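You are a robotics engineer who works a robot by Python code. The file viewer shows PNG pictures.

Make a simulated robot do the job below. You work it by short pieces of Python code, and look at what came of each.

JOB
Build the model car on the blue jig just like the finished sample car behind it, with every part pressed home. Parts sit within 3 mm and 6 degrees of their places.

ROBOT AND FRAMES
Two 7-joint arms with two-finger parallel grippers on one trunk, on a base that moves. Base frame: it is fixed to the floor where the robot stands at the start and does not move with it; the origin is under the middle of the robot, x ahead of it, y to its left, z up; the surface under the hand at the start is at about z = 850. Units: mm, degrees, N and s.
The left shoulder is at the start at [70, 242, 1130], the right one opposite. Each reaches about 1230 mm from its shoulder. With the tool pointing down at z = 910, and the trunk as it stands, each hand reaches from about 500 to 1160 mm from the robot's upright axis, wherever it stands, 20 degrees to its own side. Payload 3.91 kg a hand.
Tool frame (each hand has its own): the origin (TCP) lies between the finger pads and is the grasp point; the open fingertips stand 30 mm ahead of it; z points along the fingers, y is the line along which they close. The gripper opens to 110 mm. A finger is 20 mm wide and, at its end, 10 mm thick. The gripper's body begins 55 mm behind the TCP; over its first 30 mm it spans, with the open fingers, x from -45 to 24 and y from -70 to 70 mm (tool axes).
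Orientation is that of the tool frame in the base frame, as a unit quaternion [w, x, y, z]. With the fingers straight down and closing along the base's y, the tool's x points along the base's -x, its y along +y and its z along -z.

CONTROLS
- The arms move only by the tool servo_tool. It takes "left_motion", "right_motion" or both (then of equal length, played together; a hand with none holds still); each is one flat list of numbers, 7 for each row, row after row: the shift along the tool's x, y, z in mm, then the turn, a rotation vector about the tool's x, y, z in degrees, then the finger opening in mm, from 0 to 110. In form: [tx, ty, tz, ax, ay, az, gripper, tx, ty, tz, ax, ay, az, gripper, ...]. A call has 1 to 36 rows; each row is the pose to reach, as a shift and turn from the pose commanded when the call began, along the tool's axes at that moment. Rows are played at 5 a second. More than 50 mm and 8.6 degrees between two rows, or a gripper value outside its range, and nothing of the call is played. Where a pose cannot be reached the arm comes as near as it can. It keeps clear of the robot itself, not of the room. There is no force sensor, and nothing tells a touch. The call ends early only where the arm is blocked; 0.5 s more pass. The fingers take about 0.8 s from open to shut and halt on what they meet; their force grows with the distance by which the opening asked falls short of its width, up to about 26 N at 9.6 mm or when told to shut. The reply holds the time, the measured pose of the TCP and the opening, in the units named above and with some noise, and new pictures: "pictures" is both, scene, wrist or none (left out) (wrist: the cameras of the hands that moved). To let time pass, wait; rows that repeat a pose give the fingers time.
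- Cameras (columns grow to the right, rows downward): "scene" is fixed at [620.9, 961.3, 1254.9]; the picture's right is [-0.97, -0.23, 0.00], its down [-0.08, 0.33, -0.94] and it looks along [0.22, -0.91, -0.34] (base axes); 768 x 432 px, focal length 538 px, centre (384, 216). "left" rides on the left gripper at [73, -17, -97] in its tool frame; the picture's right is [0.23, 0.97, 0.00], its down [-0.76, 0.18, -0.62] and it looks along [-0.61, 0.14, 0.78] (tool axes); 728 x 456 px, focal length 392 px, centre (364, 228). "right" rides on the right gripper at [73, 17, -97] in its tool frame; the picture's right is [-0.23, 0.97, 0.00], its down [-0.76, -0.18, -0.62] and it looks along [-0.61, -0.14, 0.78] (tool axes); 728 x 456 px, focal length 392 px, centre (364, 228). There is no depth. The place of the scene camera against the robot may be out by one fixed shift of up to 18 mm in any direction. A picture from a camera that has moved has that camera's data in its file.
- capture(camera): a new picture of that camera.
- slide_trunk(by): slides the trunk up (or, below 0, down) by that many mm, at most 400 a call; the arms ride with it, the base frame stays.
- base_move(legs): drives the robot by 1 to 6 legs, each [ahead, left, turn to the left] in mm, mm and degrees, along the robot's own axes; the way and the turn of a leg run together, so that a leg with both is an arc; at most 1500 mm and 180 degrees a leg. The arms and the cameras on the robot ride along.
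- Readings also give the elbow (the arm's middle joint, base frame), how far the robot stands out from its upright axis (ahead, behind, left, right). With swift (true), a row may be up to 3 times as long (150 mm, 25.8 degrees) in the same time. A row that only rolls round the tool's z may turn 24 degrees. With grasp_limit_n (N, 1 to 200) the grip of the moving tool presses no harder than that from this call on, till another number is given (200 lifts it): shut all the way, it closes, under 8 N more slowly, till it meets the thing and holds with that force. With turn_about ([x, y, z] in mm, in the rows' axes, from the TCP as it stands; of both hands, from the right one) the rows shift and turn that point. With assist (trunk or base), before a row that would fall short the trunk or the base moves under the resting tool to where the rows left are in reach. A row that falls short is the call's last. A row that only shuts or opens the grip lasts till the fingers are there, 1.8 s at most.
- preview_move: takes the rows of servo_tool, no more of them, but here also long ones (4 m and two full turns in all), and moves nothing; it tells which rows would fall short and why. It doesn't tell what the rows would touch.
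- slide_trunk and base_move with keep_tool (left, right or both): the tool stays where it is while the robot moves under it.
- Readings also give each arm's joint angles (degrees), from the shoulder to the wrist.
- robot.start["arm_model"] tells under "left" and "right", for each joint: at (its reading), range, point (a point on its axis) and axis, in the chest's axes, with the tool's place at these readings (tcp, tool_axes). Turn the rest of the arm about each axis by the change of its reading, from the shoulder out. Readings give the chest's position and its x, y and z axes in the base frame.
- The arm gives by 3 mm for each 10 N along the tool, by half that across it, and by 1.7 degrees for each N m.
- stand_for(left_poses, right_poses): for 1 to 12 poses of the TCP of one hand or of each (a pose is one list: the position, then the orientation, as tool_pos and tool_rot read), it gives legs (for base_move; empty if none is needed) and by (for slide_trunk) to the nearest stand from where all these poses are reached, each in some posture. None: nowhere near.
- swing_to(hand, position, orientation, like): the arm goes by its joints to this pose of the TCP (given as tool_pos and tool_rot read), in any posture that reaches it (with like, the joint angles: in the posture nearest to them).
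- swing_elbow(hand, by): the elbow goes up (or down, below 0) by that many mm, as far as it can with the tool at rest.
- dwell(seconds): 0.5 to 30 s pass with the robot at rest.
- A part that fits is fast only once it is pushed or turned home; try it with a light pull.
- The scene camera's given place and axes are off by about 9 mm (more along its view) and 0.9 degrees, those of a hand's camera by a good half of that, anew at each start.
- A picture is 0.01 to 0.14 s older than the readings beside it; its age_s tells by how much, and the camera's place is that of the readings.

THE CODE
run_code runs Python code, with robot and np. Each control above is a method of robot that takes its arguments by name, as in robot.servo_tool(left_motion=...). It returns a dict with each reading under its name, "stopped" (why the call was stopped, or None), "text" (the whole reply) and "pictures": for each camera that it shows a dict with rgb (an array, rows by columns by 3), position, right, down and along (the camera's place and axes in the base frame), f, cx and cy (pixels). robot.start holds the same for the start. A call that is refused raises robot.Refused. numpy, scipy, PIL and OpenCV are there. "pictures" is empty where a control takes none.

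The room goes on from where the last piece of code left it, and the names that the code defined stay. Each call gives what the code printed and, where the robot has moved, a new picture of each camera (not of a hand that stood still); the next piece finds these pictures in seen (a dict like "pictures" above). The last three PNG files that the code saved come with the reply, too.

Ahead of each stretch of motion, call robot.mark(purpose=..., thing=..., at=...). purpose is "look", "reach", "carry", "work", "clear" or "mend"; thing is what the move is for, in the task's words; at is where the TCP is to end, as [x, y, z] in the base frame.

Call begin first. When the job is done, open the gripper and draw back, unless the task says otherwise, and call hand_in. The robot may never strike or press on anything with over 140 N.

Request:
begin()

```text
The code runs in /workdir/runs/start0.
time_s: 0.0
left_tool_pos: [624.9, 140.1, 1105.3]
left_tool_rot: [-0.001, 0.0, 1.0, 0.001]
left_gripper_width: 110.1
left_joint angles: [88.6, 44.1, -67.6, 120.9, -80.1, 108.7, -101.8]
left_elbow: [483.4, 594.2, 1136.2]
right_tool_pos: [766.0, -386.3, 1151.1]
right_tool_rot: [-0.001, -0.001, 1.0, 0.0]
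right_gripper_width: 109.8
right_joint angles: [87.2, 55.5, -61.9, 99.1, -87.8, 115.3, -136.4]
right_elbow: [404.8, -671.0, 1131.9]
trunk travel left (down, up): [-575.0, 365.0]
robot x, y, heading: [-0.6, -1.4, -0.1]
stands out: [834.0, 270.0, 684.0, 766.0]
chest position: [11.6, -1.1, 1129.4]
chest axes: [[1.0, 0.0, -0.0095], [0.0, 1.0, 0.0012], [0.0095, -0.0012, 1.0]]
at 0 s; pictures: scene, right, left
```

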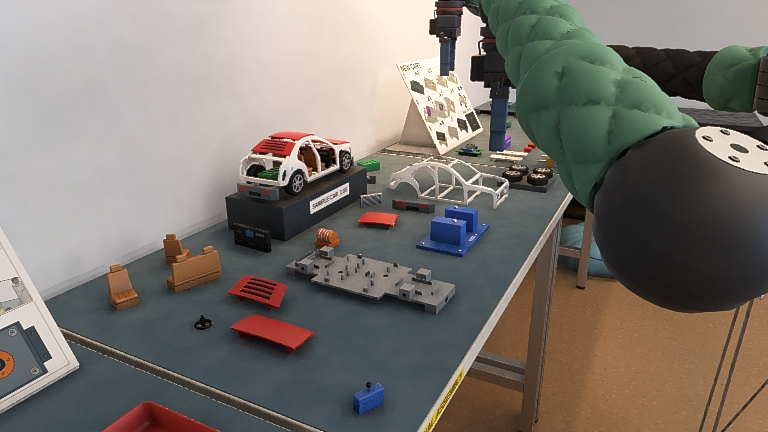

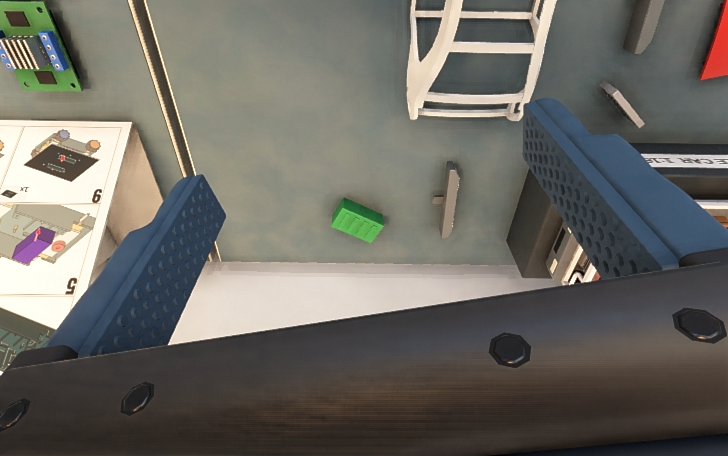

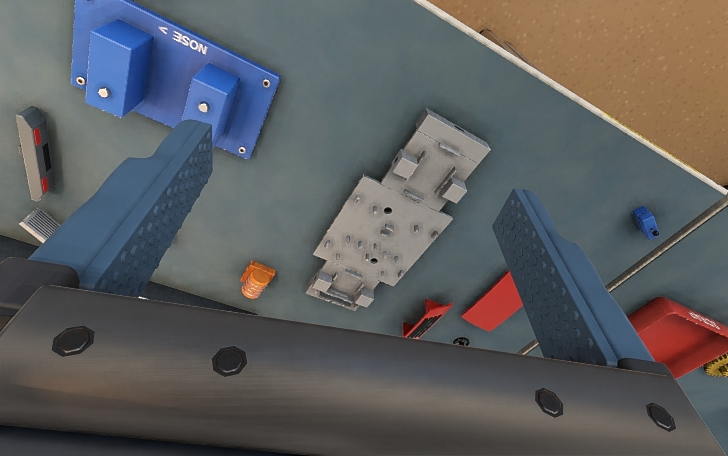

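```python
from PIL import Image
import os, json
print(robot.start.keys())
P=robot.start['pictures']
for k,v in P.items():
    print(k,{a:(np.round(b,4).tolist() if a!='rgb' else b.shape) for a,b in v.items()})
print(robot.start['arm_model'])
print(robot.start['text'])
def crop(img,box,s,name):
    im=Image.fromarray(img).crop(box)
    im=im.resize((int(im.width*s),int(im.height*s)),Image.BICUBIC)
    im.save(name)
sc=P['scene']['rgb']
crop(sc,(200,110,400,260),6,'a.png')
crop(sc,(340,130,580,280),5.5,'b.png')
crop(sc,(90,210,470,430),3.5,'c.png')
print(os.getcwd(), os.listdir('.'))
```

```text
dict_keys(['stopped', 'text', 'time_s', 'left_tool_pos', 'left_tool_rot', 'left_gripper_width', 'left_joint angles', 'left_elbow', 'right_tool_pos', 'right_tool_rot', 'right_gripper_width', 'right_joint angles', 'right_elbow', 'trunk travel left (down, up)', 'robot x, y, heading', 'stands out', 'chest position', 'chest axes', 'pictures', 'arm_model'])
scene {'position': [620.9, 961.3, 1254.9], 'right': [-0.9734, -0.2291, 0.0], 'down': [-0.0787, 0.3344, -0.9391], 'along': [0.2151, -0.9142, -0.3435], 'f': 537.7, 'cx': 384.0, 'cy': 216.0, 'age_s': 0.095, 'rgb': (432, 768, 3)}
right {'position': [692.4, -372.0, 1247.6], 'right': [0.2288, 0.9735, -0.0004], 'down': [0.7623, -0.1789, 0.6219], 'along': [0.6053, -0.1426, -0.7831], 'f': 391.7, 'cx': 364.0, 'cy': 228.0, 'age_s': 0.024, 'rgb': (456, 728, 3)}
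left {'position': [551.8, 120.7, 1201.7], 'right': [-0.2277, 0.9737, 0.0016], 'down': [0.7614, 0.177, 0.6237], 'along': [0.607, 0.1433, -0.7817], 'f': 391.7, 'cx': 364.0, 'cy': 228.0, 'age_s': 0.049, 'rgb': (456, 728, 3)}
{'left': {'at': [88.57, 44.13, -67.61, 120.87, -80.06, 108.71, -101.84], 'range': [[-66.0, 170.0], [-23.0, 147.0], [-147.0, 147.0], [2.0, 144.0], [-164.0, 164.0], [-115.0, 115.0], [-172.0, 172.0]], 'point': [[59.3, 157.2, 1.1], [59.3, 243.9, 1.0], [175.7, 356.8, -0.9], [471.5, 595.8, 8.4], [537.0, 457.3, 67.0], [601.3, 142.8, 177.4], [602.3, 142.8, 122.4]], 'axis': [[0.0, -1.0, 0.0012], [0.0155, 0.0012, 0.9999], [-0.7177, -0.6963, 0.012], [0.2509, -0.2745, -0.9283], [-0.1894, 0.9265, -0.3252], [0.9784, 0.2061, 0.0174], [-0.018, 0.001, 0.9998]], 'slides': [False, False, False, False, False, False, False], 'tcp': [604.7, 142.6, -12.6], 'tool_axes': [[-0.9998, -0.0009, -0.018], [-0.0009, 1.0, -0.001], [0.018, -0.001, -0.9998]]}, 'right': {'at': [87.16, 55.48, -61.92, 99.1, -87.81, 115.34, -136.36], 'range': [[-66.0, 170.0], [-23.0, 147.0], [-147.0, 147.0], [2.0, 144.0], [-164.0, 164.0], [-115.0, 115.0], [-172.0, 172.0]], 'point': [[59.3, -154.5, 1.5], [59.3, -241.1, 1.6], [151.1, -374.8, -1.9], [393.1, -668.2, 6.2], [521.5, -595.7, 78.1], [740.9, -383.7, 226.9], [741.9, -383.8, 171.9]], 'axis': [[0.0, -1.0, 0.0012], [-0.04, -0.0012, -0.9992], [0.5662, -0.824, -0.0217], [-0.3522, -0.2656, 0.8974], [0.6463, 0.6246, 0.4385], [-0.69, 0.7237, -0.0139], [0.018, -0.0021, -0.9998]], 'slides': [False, False, False, False, False, False, False], 'tcp': [744.3, -384.1, 36.9], 'tool_axes': [[-0.9998, 0.0, -0.018], [0.0, 1.0, -0.0021], [0.018, -0.0021, -0.9998]]}}
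time_s: 0.0
left_tool_pos: [624.9, 140.1, 1105.3]
left_tool_rot: [-0.001, 0.0, 1.0, 0.001]
left_gripper_width: 110.1
left_joint angles: [88.6, 44.1, -67.6, 120.9, -80.1, 108.7, -101.8]
left_elbow: [483.4, 594.2, 1136.2]
right_tool_pos: [766.0, -386.3, 1151.1]
right_tool_rot: [-0.001, -0.001, 1.0, 0.0]
right_gripper_width: 109.8
right_joint angles: [87.2, 55.5, -61.9, 99.1, -87.8, 115.3, -136.4]
right_elbow: [404.8, -671.0, 1131.9]
trunk travel left (down, up): [-575.0, 365.0]
robot x, y, heading: [-0.6, -1.4, -0.1]
stands out: [834.0, 270.0, 684.0, 766.0]
chest position: [11.6, -1.1, 1129.4]
chest axes: [[1.0, 0.0, -0.0095], [0.0, 1.0, 0.0012], [0.0095, -0.0012, 1.0]]
/workdir/runs/start0 ['now.json', '.link', '.new', 'a.png', '.mark', 'c.png', '.shown', 'printed.txt', 'pics', 'b.png']
at 0 s; pictures: a.png, b.png, c.png
```

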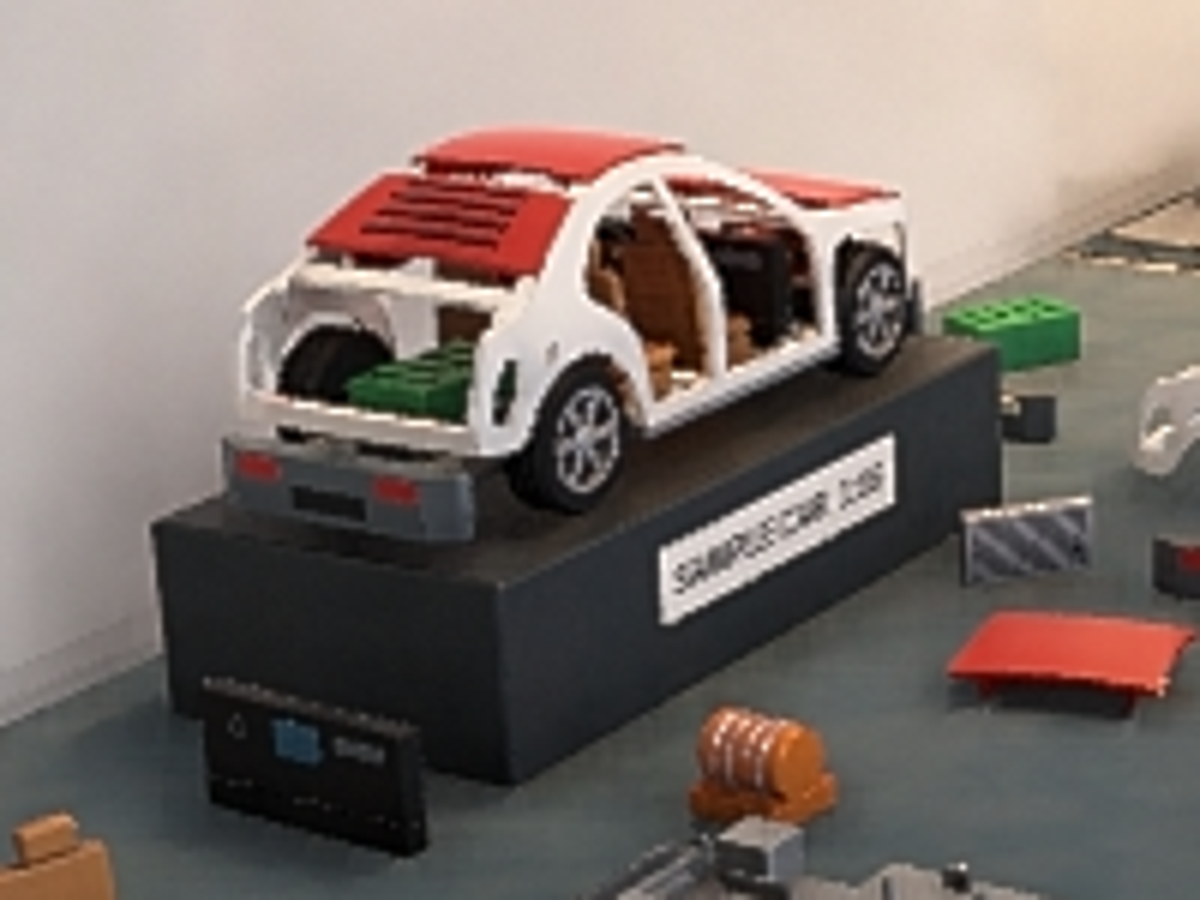

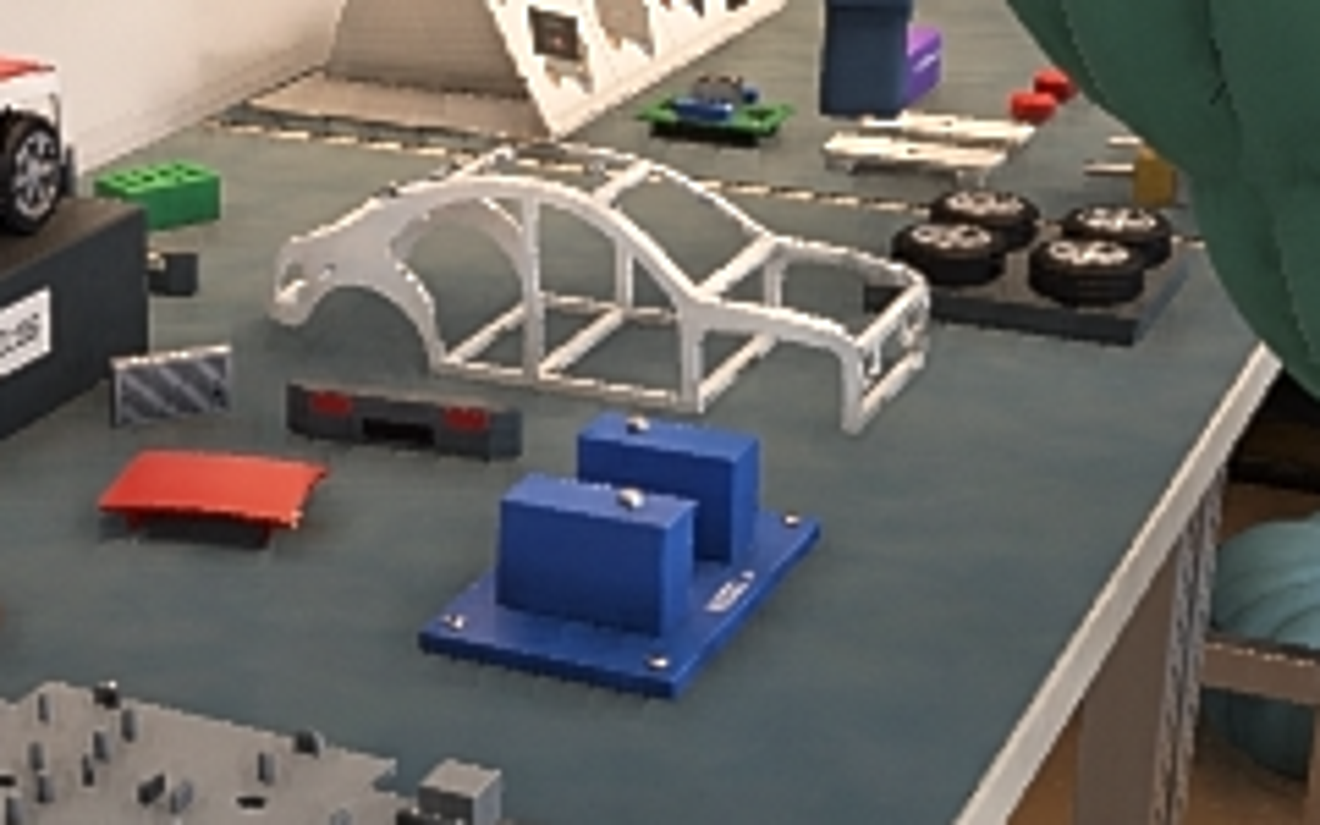

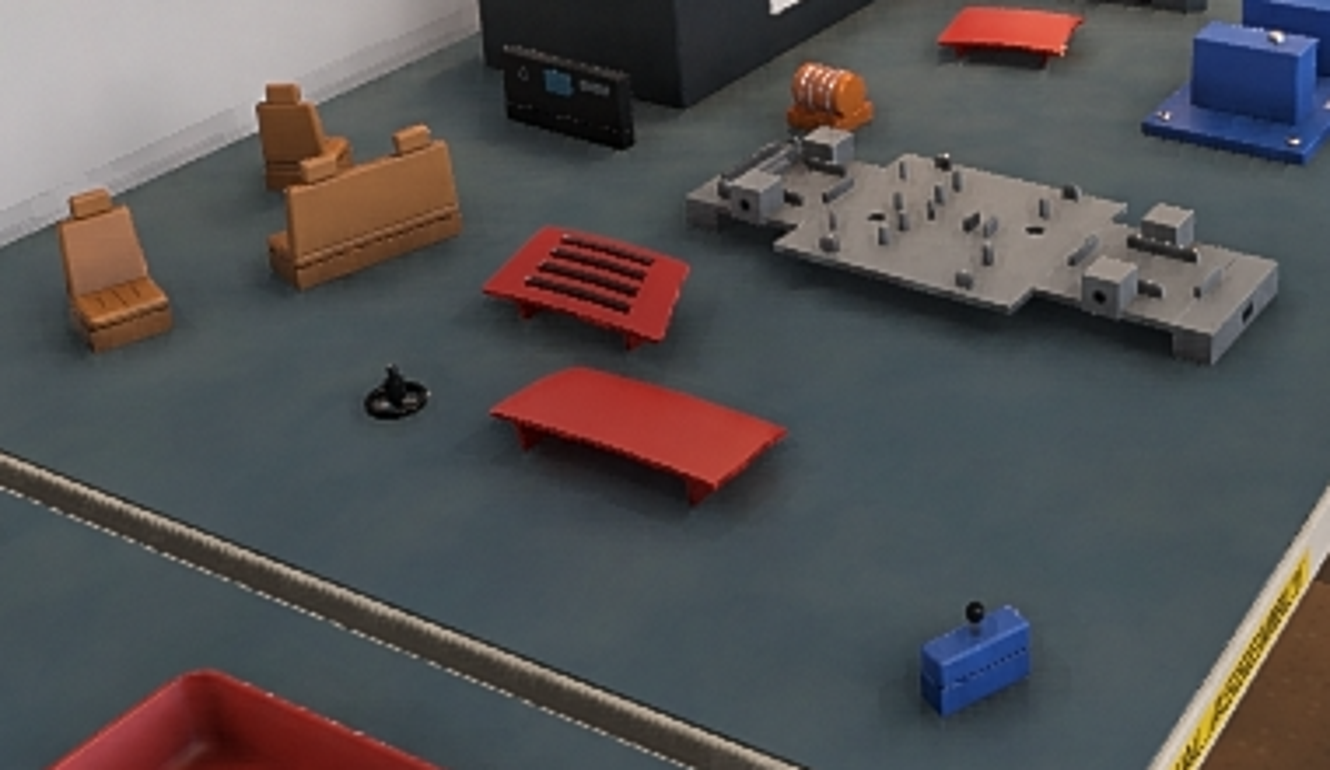

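```python
import cv2
def cap(cam,n=1):
    ims=[];
    for i in range(n):
        r=robot.capture(camera=cam)
        p=r['pictures'][cam]
        ims.append(p['rgb'].astype(np.float32))
    p=dict(p); p['rgb']=np.clip(np.mean(ims,0)+0.5,0,255).astype(np.uint8)
    p['read']={k:v for k,v in r.items() if k not in('pictures','text')}
    return p
S0=cap('scene',6); L0=cap('left',6); R0=cap('right',6)
for p in (S0,L0,R0): print({a:(np.round(b,4).tolist()) for a,b in p.items() if a not in('rgb','read')})
print(L0['read'])
crop(L0['rgb'],(290,90,510,330),5,'a.png')
crop(L0['rgb'],(0,0,300,310),3.8,'b.png')
crop(R0['rgb'],(320,0,728,300),3.3,'c.png')
```

```text
{'position': [620.9, 961.3, 1254.9], 'right': [-0.9734, -0.2291, 0.0], 'down': [-0.0787, 0.3344, -0.9391], 'along': [0.2151, -0.9142, -0.3435], 'f': 537.7, 'cx': 384.0, 'cy': 216.0, 'age_s': 0.095}
{'position': [551.8, 120.7, 1201.7], 'right': [-0.2277, 0.9737, 0.0016], 'down': [0.7614, 0.177, 0.6237], 'along': [0.607, 0.1433, -0.7817], 'f': 391.7, 'cx': 364.0, 'cy': 228.0, 'age_s': 0.049}
{'position': [692.4, -372.0, 1247.6], 'right': [0.2288, 0.9735, -0.0004], 'down': [0.7623, -0.1789, 0.6219], 'along': [0.6053, -0.1426, -0.7831], 'f': 391.7, 'cx': 364.0, 'cy': 228.0, 'age_s': 0.024}
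{'stopped': None, 'taken': ''}
at 0 s; pictures: a.png, b.png, c.png
```

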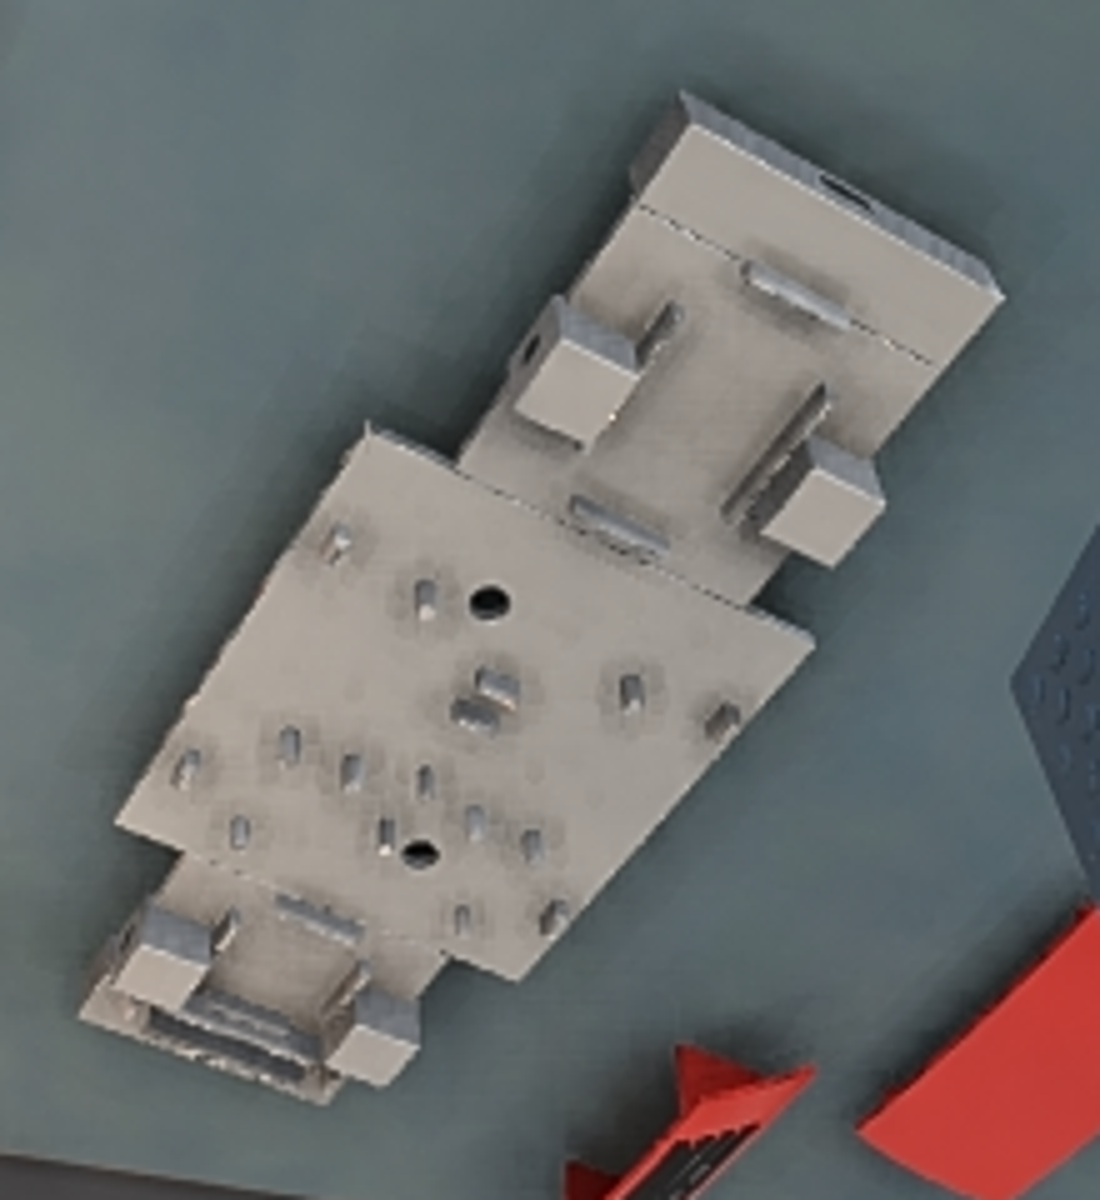

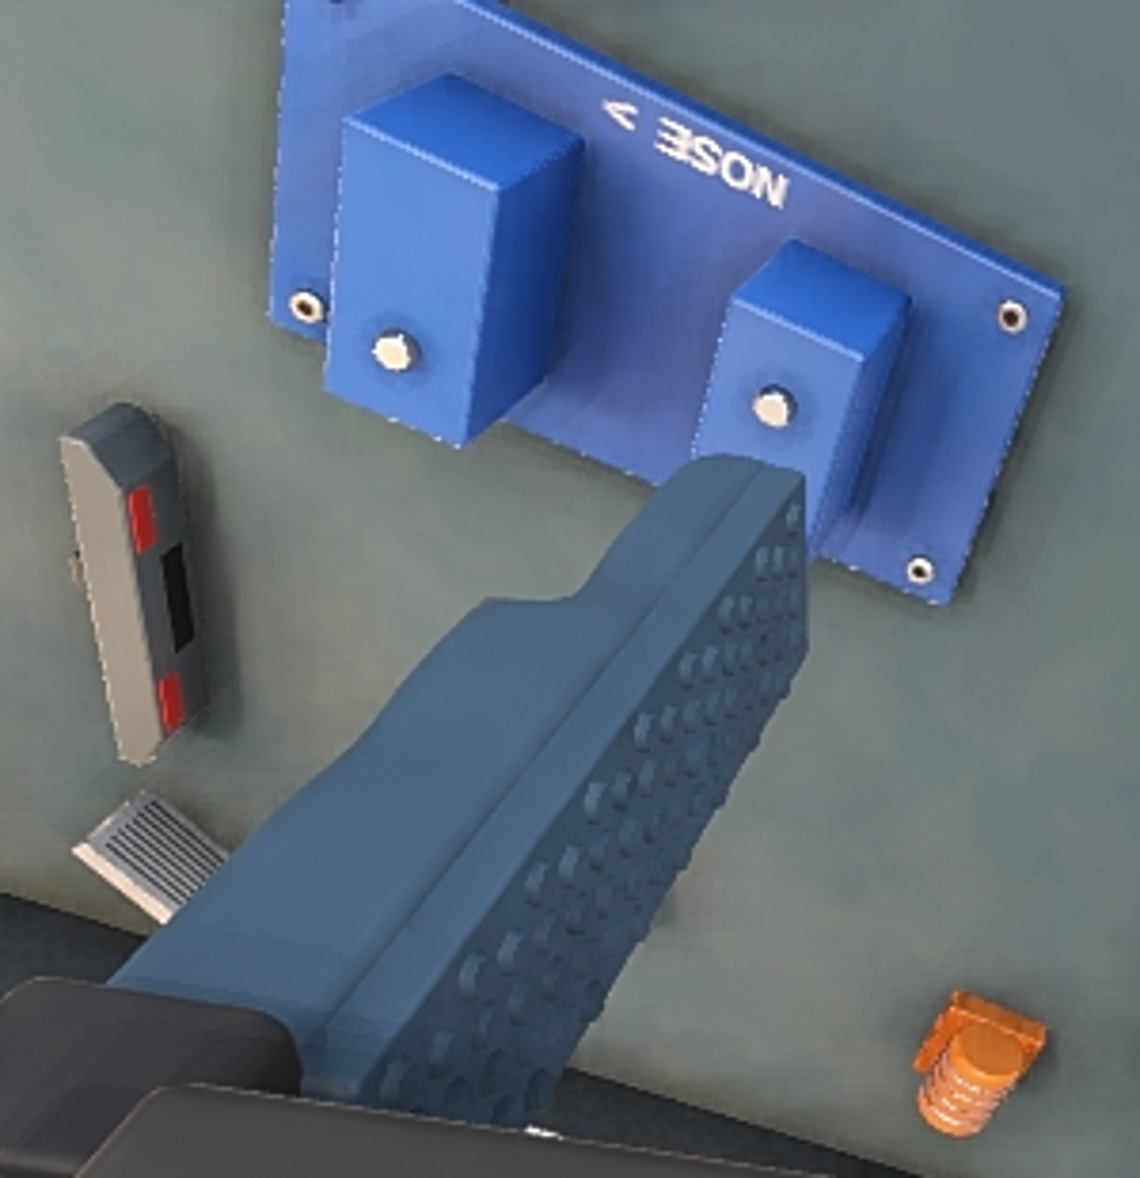

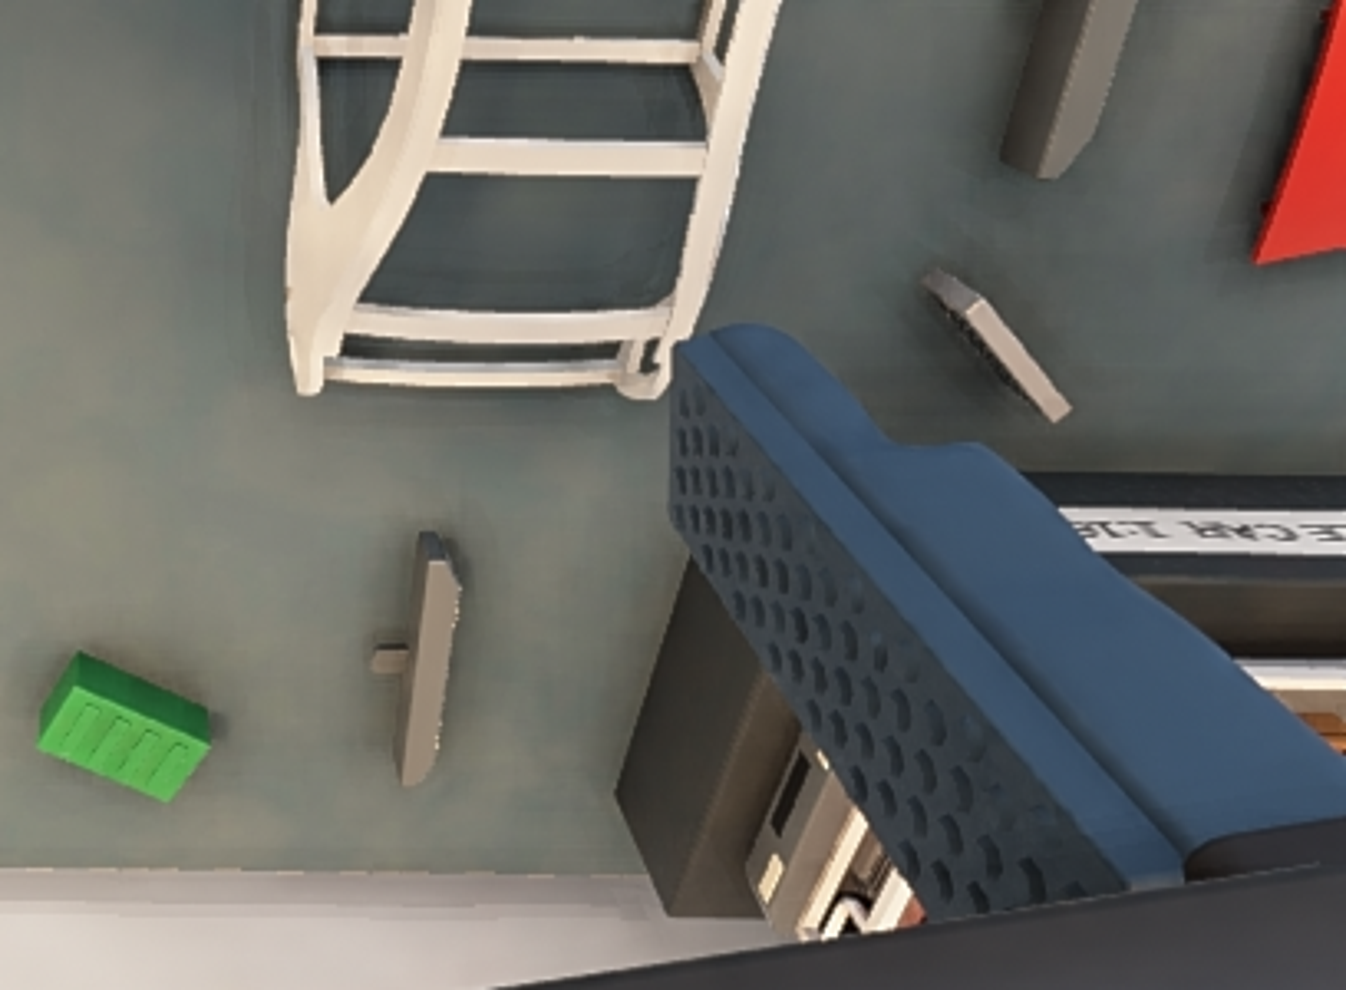

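```python
lib = r'''
import numpy as np, cv2, pickle, os
from PIL import Image, ImageDraw
from scipy.spatial.transform import Rotation as Rot
from scipy.optimize import least_squares
def camRt(p):
    R=np.array([p['right'],p['down'],p['along']],float)
    u,s,vt=np.linalg.svd(R); R=u@vt
    return R,np.array(p['position'],float)
def proj(p,X):
    R,t=camRt(p); X=np.asarray(X,float)
    c=(X-t)@R.T
    return np.stack([p['cx']+p['f']*c[...,0]/c[...,2],p['cy']+p['f']*c[...,1]/c[...,2]],-1)
def ray(p,uv):
    R,t=camRt(p); uv=np.asarray(uv,float)
    d=np.stack([(uv[...,0]-p['cx'])/p['f'],(uv[...,1]-p['cy'])/p['f'],np.ones(uv.shape[:-1])],-1)@R
    return t,d/np.linalg.norm(d,axis=-1,keepdims=True)
def onz(p,uv,z):
    t,d=ray(p,uv); s=(z-t[2])/d[...,2]
    return t+d*s[...,None]
def tri(obs):
    A=np.zeros((3,3));b=np.zeros(3)
    for p,uv in obs:
        t,d=ray(p,uv); M=np.eye(3)-np.outer(d,d); A+=M;b+=M@t
    X=np.linalg.solve(A,b)
    return X,[np.round(proj(p,X)-np.array(uv),1).tolist() for p,uv in obs]
# pixel convention: continuous coords, pixel (0,0) covers [0,1]x[0,1]
def sample(p,uv,interp=cv2.INTER_CUBIC):
    return cv2.remap(p['rgb'],(uv[...,0]-0.5).astype(np.float32),(uv[...,1]-0.5).astype(np.float32),interp)
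def top(p,x0,x1,y0,y1,z,s,grid=50,name=None,gain=1,gam=1):
    # up = +x, left = +y
    xs=x1-(np.arange(int((x1-x0)*s))+.5)/s; ys=y1-(np.arange(int((y1-y0)*s))+.5)/s
    X=np.stack(list(np.meshgrid(xs,ys,indexing='ij'))+[np.full((len(xs),len(ys)),z)],-1)
    im=sample(p,proj(p,X))
    im=(255*np.clip(im/255.*gain,0,1)**gam).astype(np.uint8)
    I=Image.fromarray(im); d=ImageDraw.Draw(I,'RGBA')
    if grid:
        for x in np.arange(np.ceil(x0/grid)*grid,x1,grid):
            d.line([(0,(x1-x)*s),(I.width,(x1-x)*s)],fill=(255,255,0,70)); d.text((2,(x1-x)*s),'%d'%x,fill=(255,255,0,255))
        for y in np.arange(np.ceil(y0/grid)*grid,y1,grid):
            d.line([((y1-y)*s,0),((y1-y)*s,I.height)],fill=(255,255,0,70)); d.text(((y1-y)*s+2,2),'%d'%y,fill=(255,255,0,255))
    if name: I.save(name)
    return I
def zoom(p,box,s,name=None,grid=10,pts=None,lines=None,gain=1,gam=1):
    x0,y0,x1,y1=box
    us=x0+(np.arange(int((x1-x0)*s))+.5)/s; vs=y0+(np.arange(int((y1-y0)*s))+.5)/s
    uv=np.stack(np.meshgrid(us,vs),-1)
    im=sample(p,uv)
    im=(255*np.clip(im/255.*gain,0,1)**gam).astype(np.uint8)
    I=Image.fromarray(im); d=ImageDraw.Draw(I,'RGBA')
    if grid:
        for u in np.arange(np.ceil(x0/grid)*grid,x1,grid):
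            d.line([((u-x0)*s,0),((u-x0)*s,7)],fill=(255,255,0,255)); d.text(((u-x0)*s+2,6),'%d'%u,fill=(255,255,0,255))
        for v in np.arange(np.ceil(y0/grid)*grid,y1,grid):
            d.line([(0,(v-y0)*s),(7,(v-y0)*s)],fill=(255,255,0,255)); d.text((9,(v-y0)*s-5),'%d'%v,fill=(255,255,0,255))
    if pts is not None:
        for q in np.atleast_2d(pts):
            if len(q)==3: q=proj(p,q)
            a,b=(q[0]-x0)*s,(q[1]-y0)*s
            d.line([(a-5,b),(a+5,b)],fill=(255,0,255,255)); d.line([(a,b-5),(a,b+5)],fill=(255,0,255,255))
    if lines is not None:
        for L in lines:
            q=proj(p,np.array(L,float))
            d.line([((a-x0)*s,(b-y0)*s) for a,b in q],fill=(0,255,255,200))
    if name: I.save(name)
    return I
def q2R(q): return Rot.from_quat([q[1],q[2],q[3],q[0]]).as_matrix()
def R2q(R):
    q=Rot.from_matrix(R).as_quat(); return [q[3],q[0],q[1],q[2]]
'''
open('lib.py','w').write(lib); exec(lib)
top(S0,450,1250,-600,650,850,1.1,name='a.png')
top(L0,450,1150,-300,650,850,1.4,name='b.png')
top(R0,600,1300,-750,100,850,1.4,name='c.png')
```

```text
at 0 s; pictures: a.png, b.png, c.png
```

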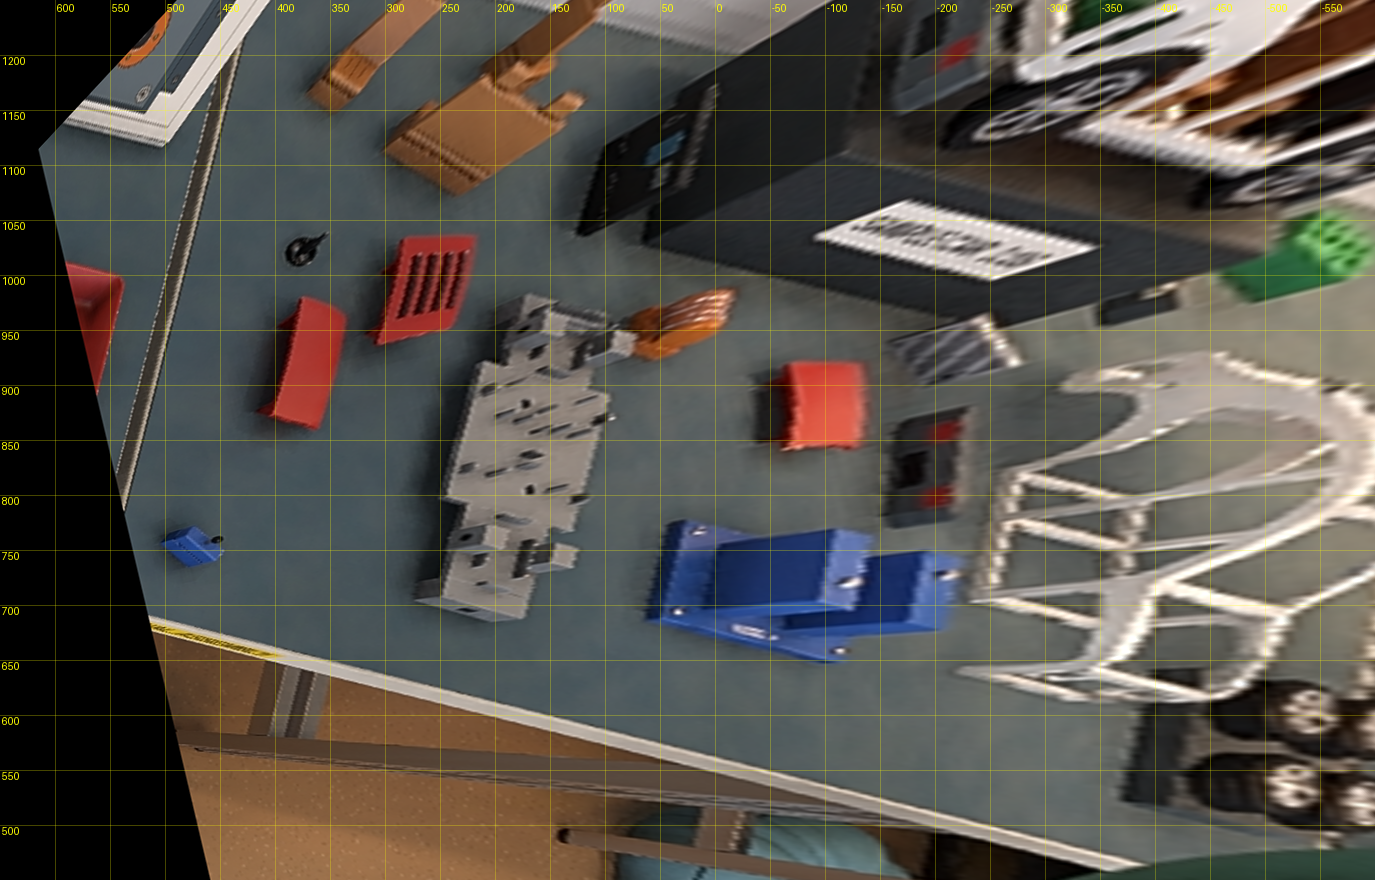

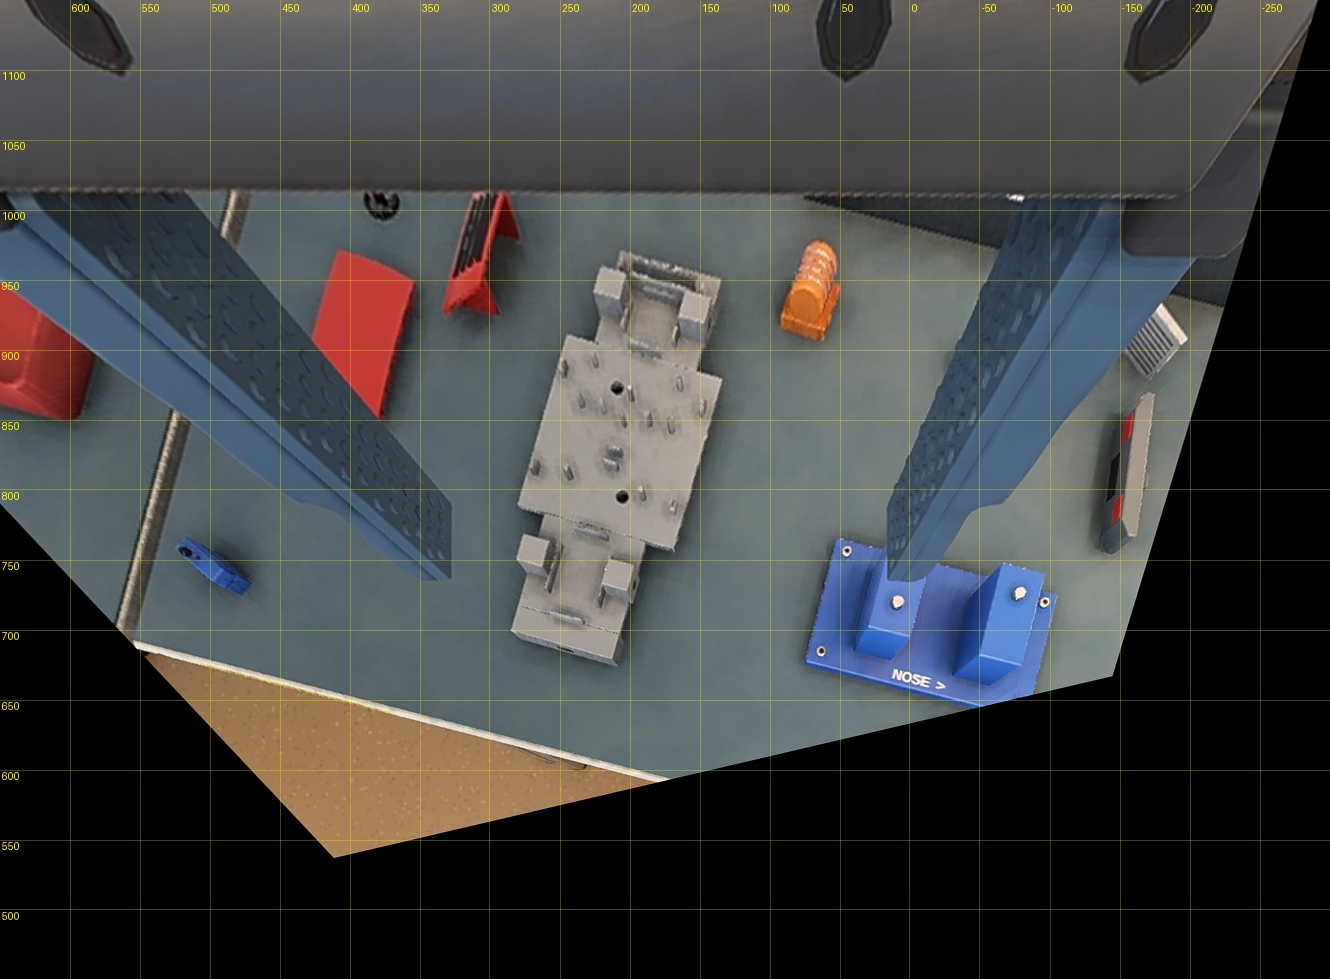

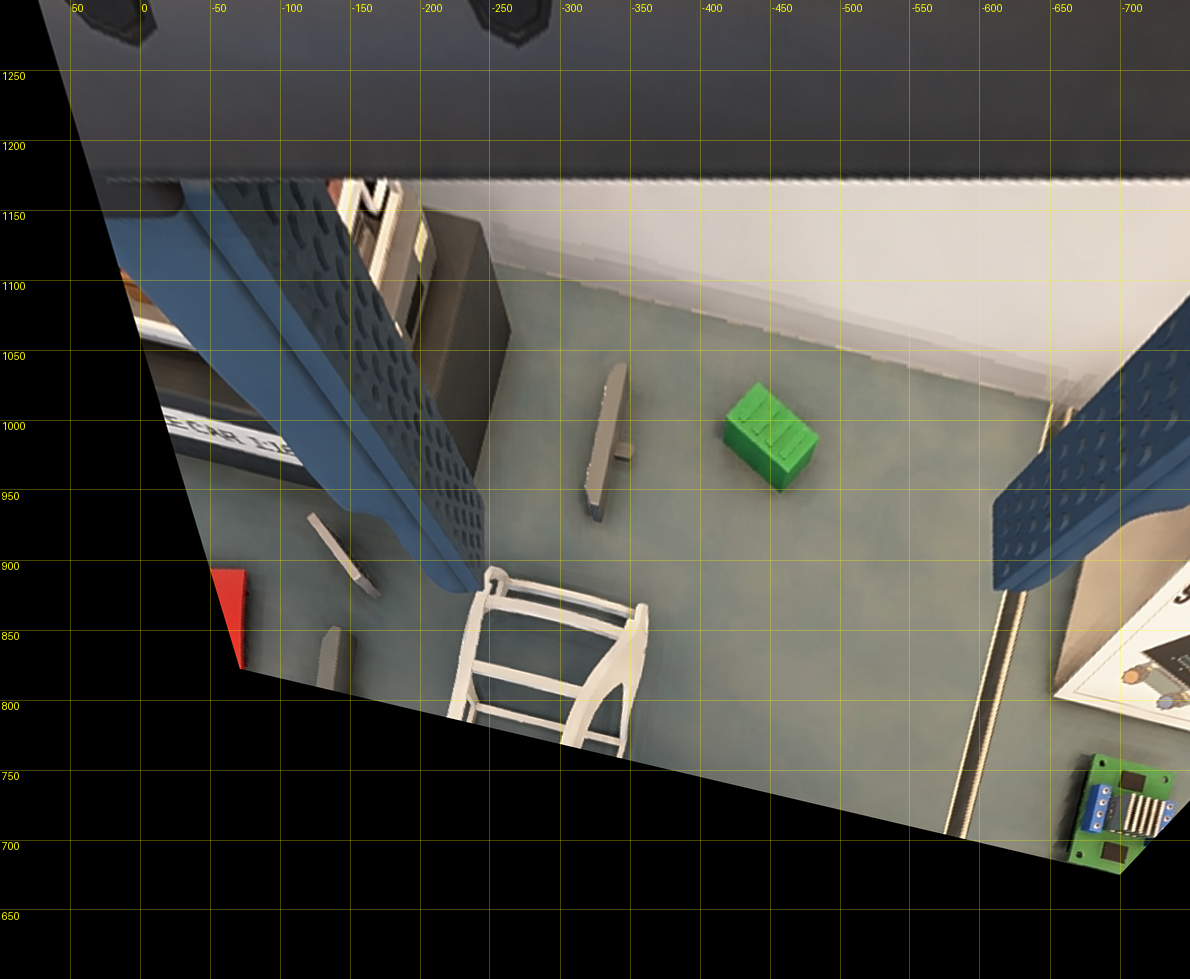

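```python
r=robot.preview_move(left_motion=[-100,0,100,0,0,0,110])
print(r)
r=robot.preview_move(right_motion=[-100,250,0,0,0,0,110])
print(r['text'])
print([a for a in dir(robot) if not a.startswith('_')])
zoom(S0,(225,120,365,215),9,'a.png',gam=0.7)
zoom(S0,(275,235,465,325),7,'b.png')
zoom(S0,(160,215,320,345),8,'c.png',gam=0.6)
```

```text
{'stopped': None, 'text': 'every row is in reach', 'every row is in reach': '', 'pictures': {}}
every row is in reach
['Refused', 'start']
at 0 s; pictures: scene, a.png, b.png, c.png
```

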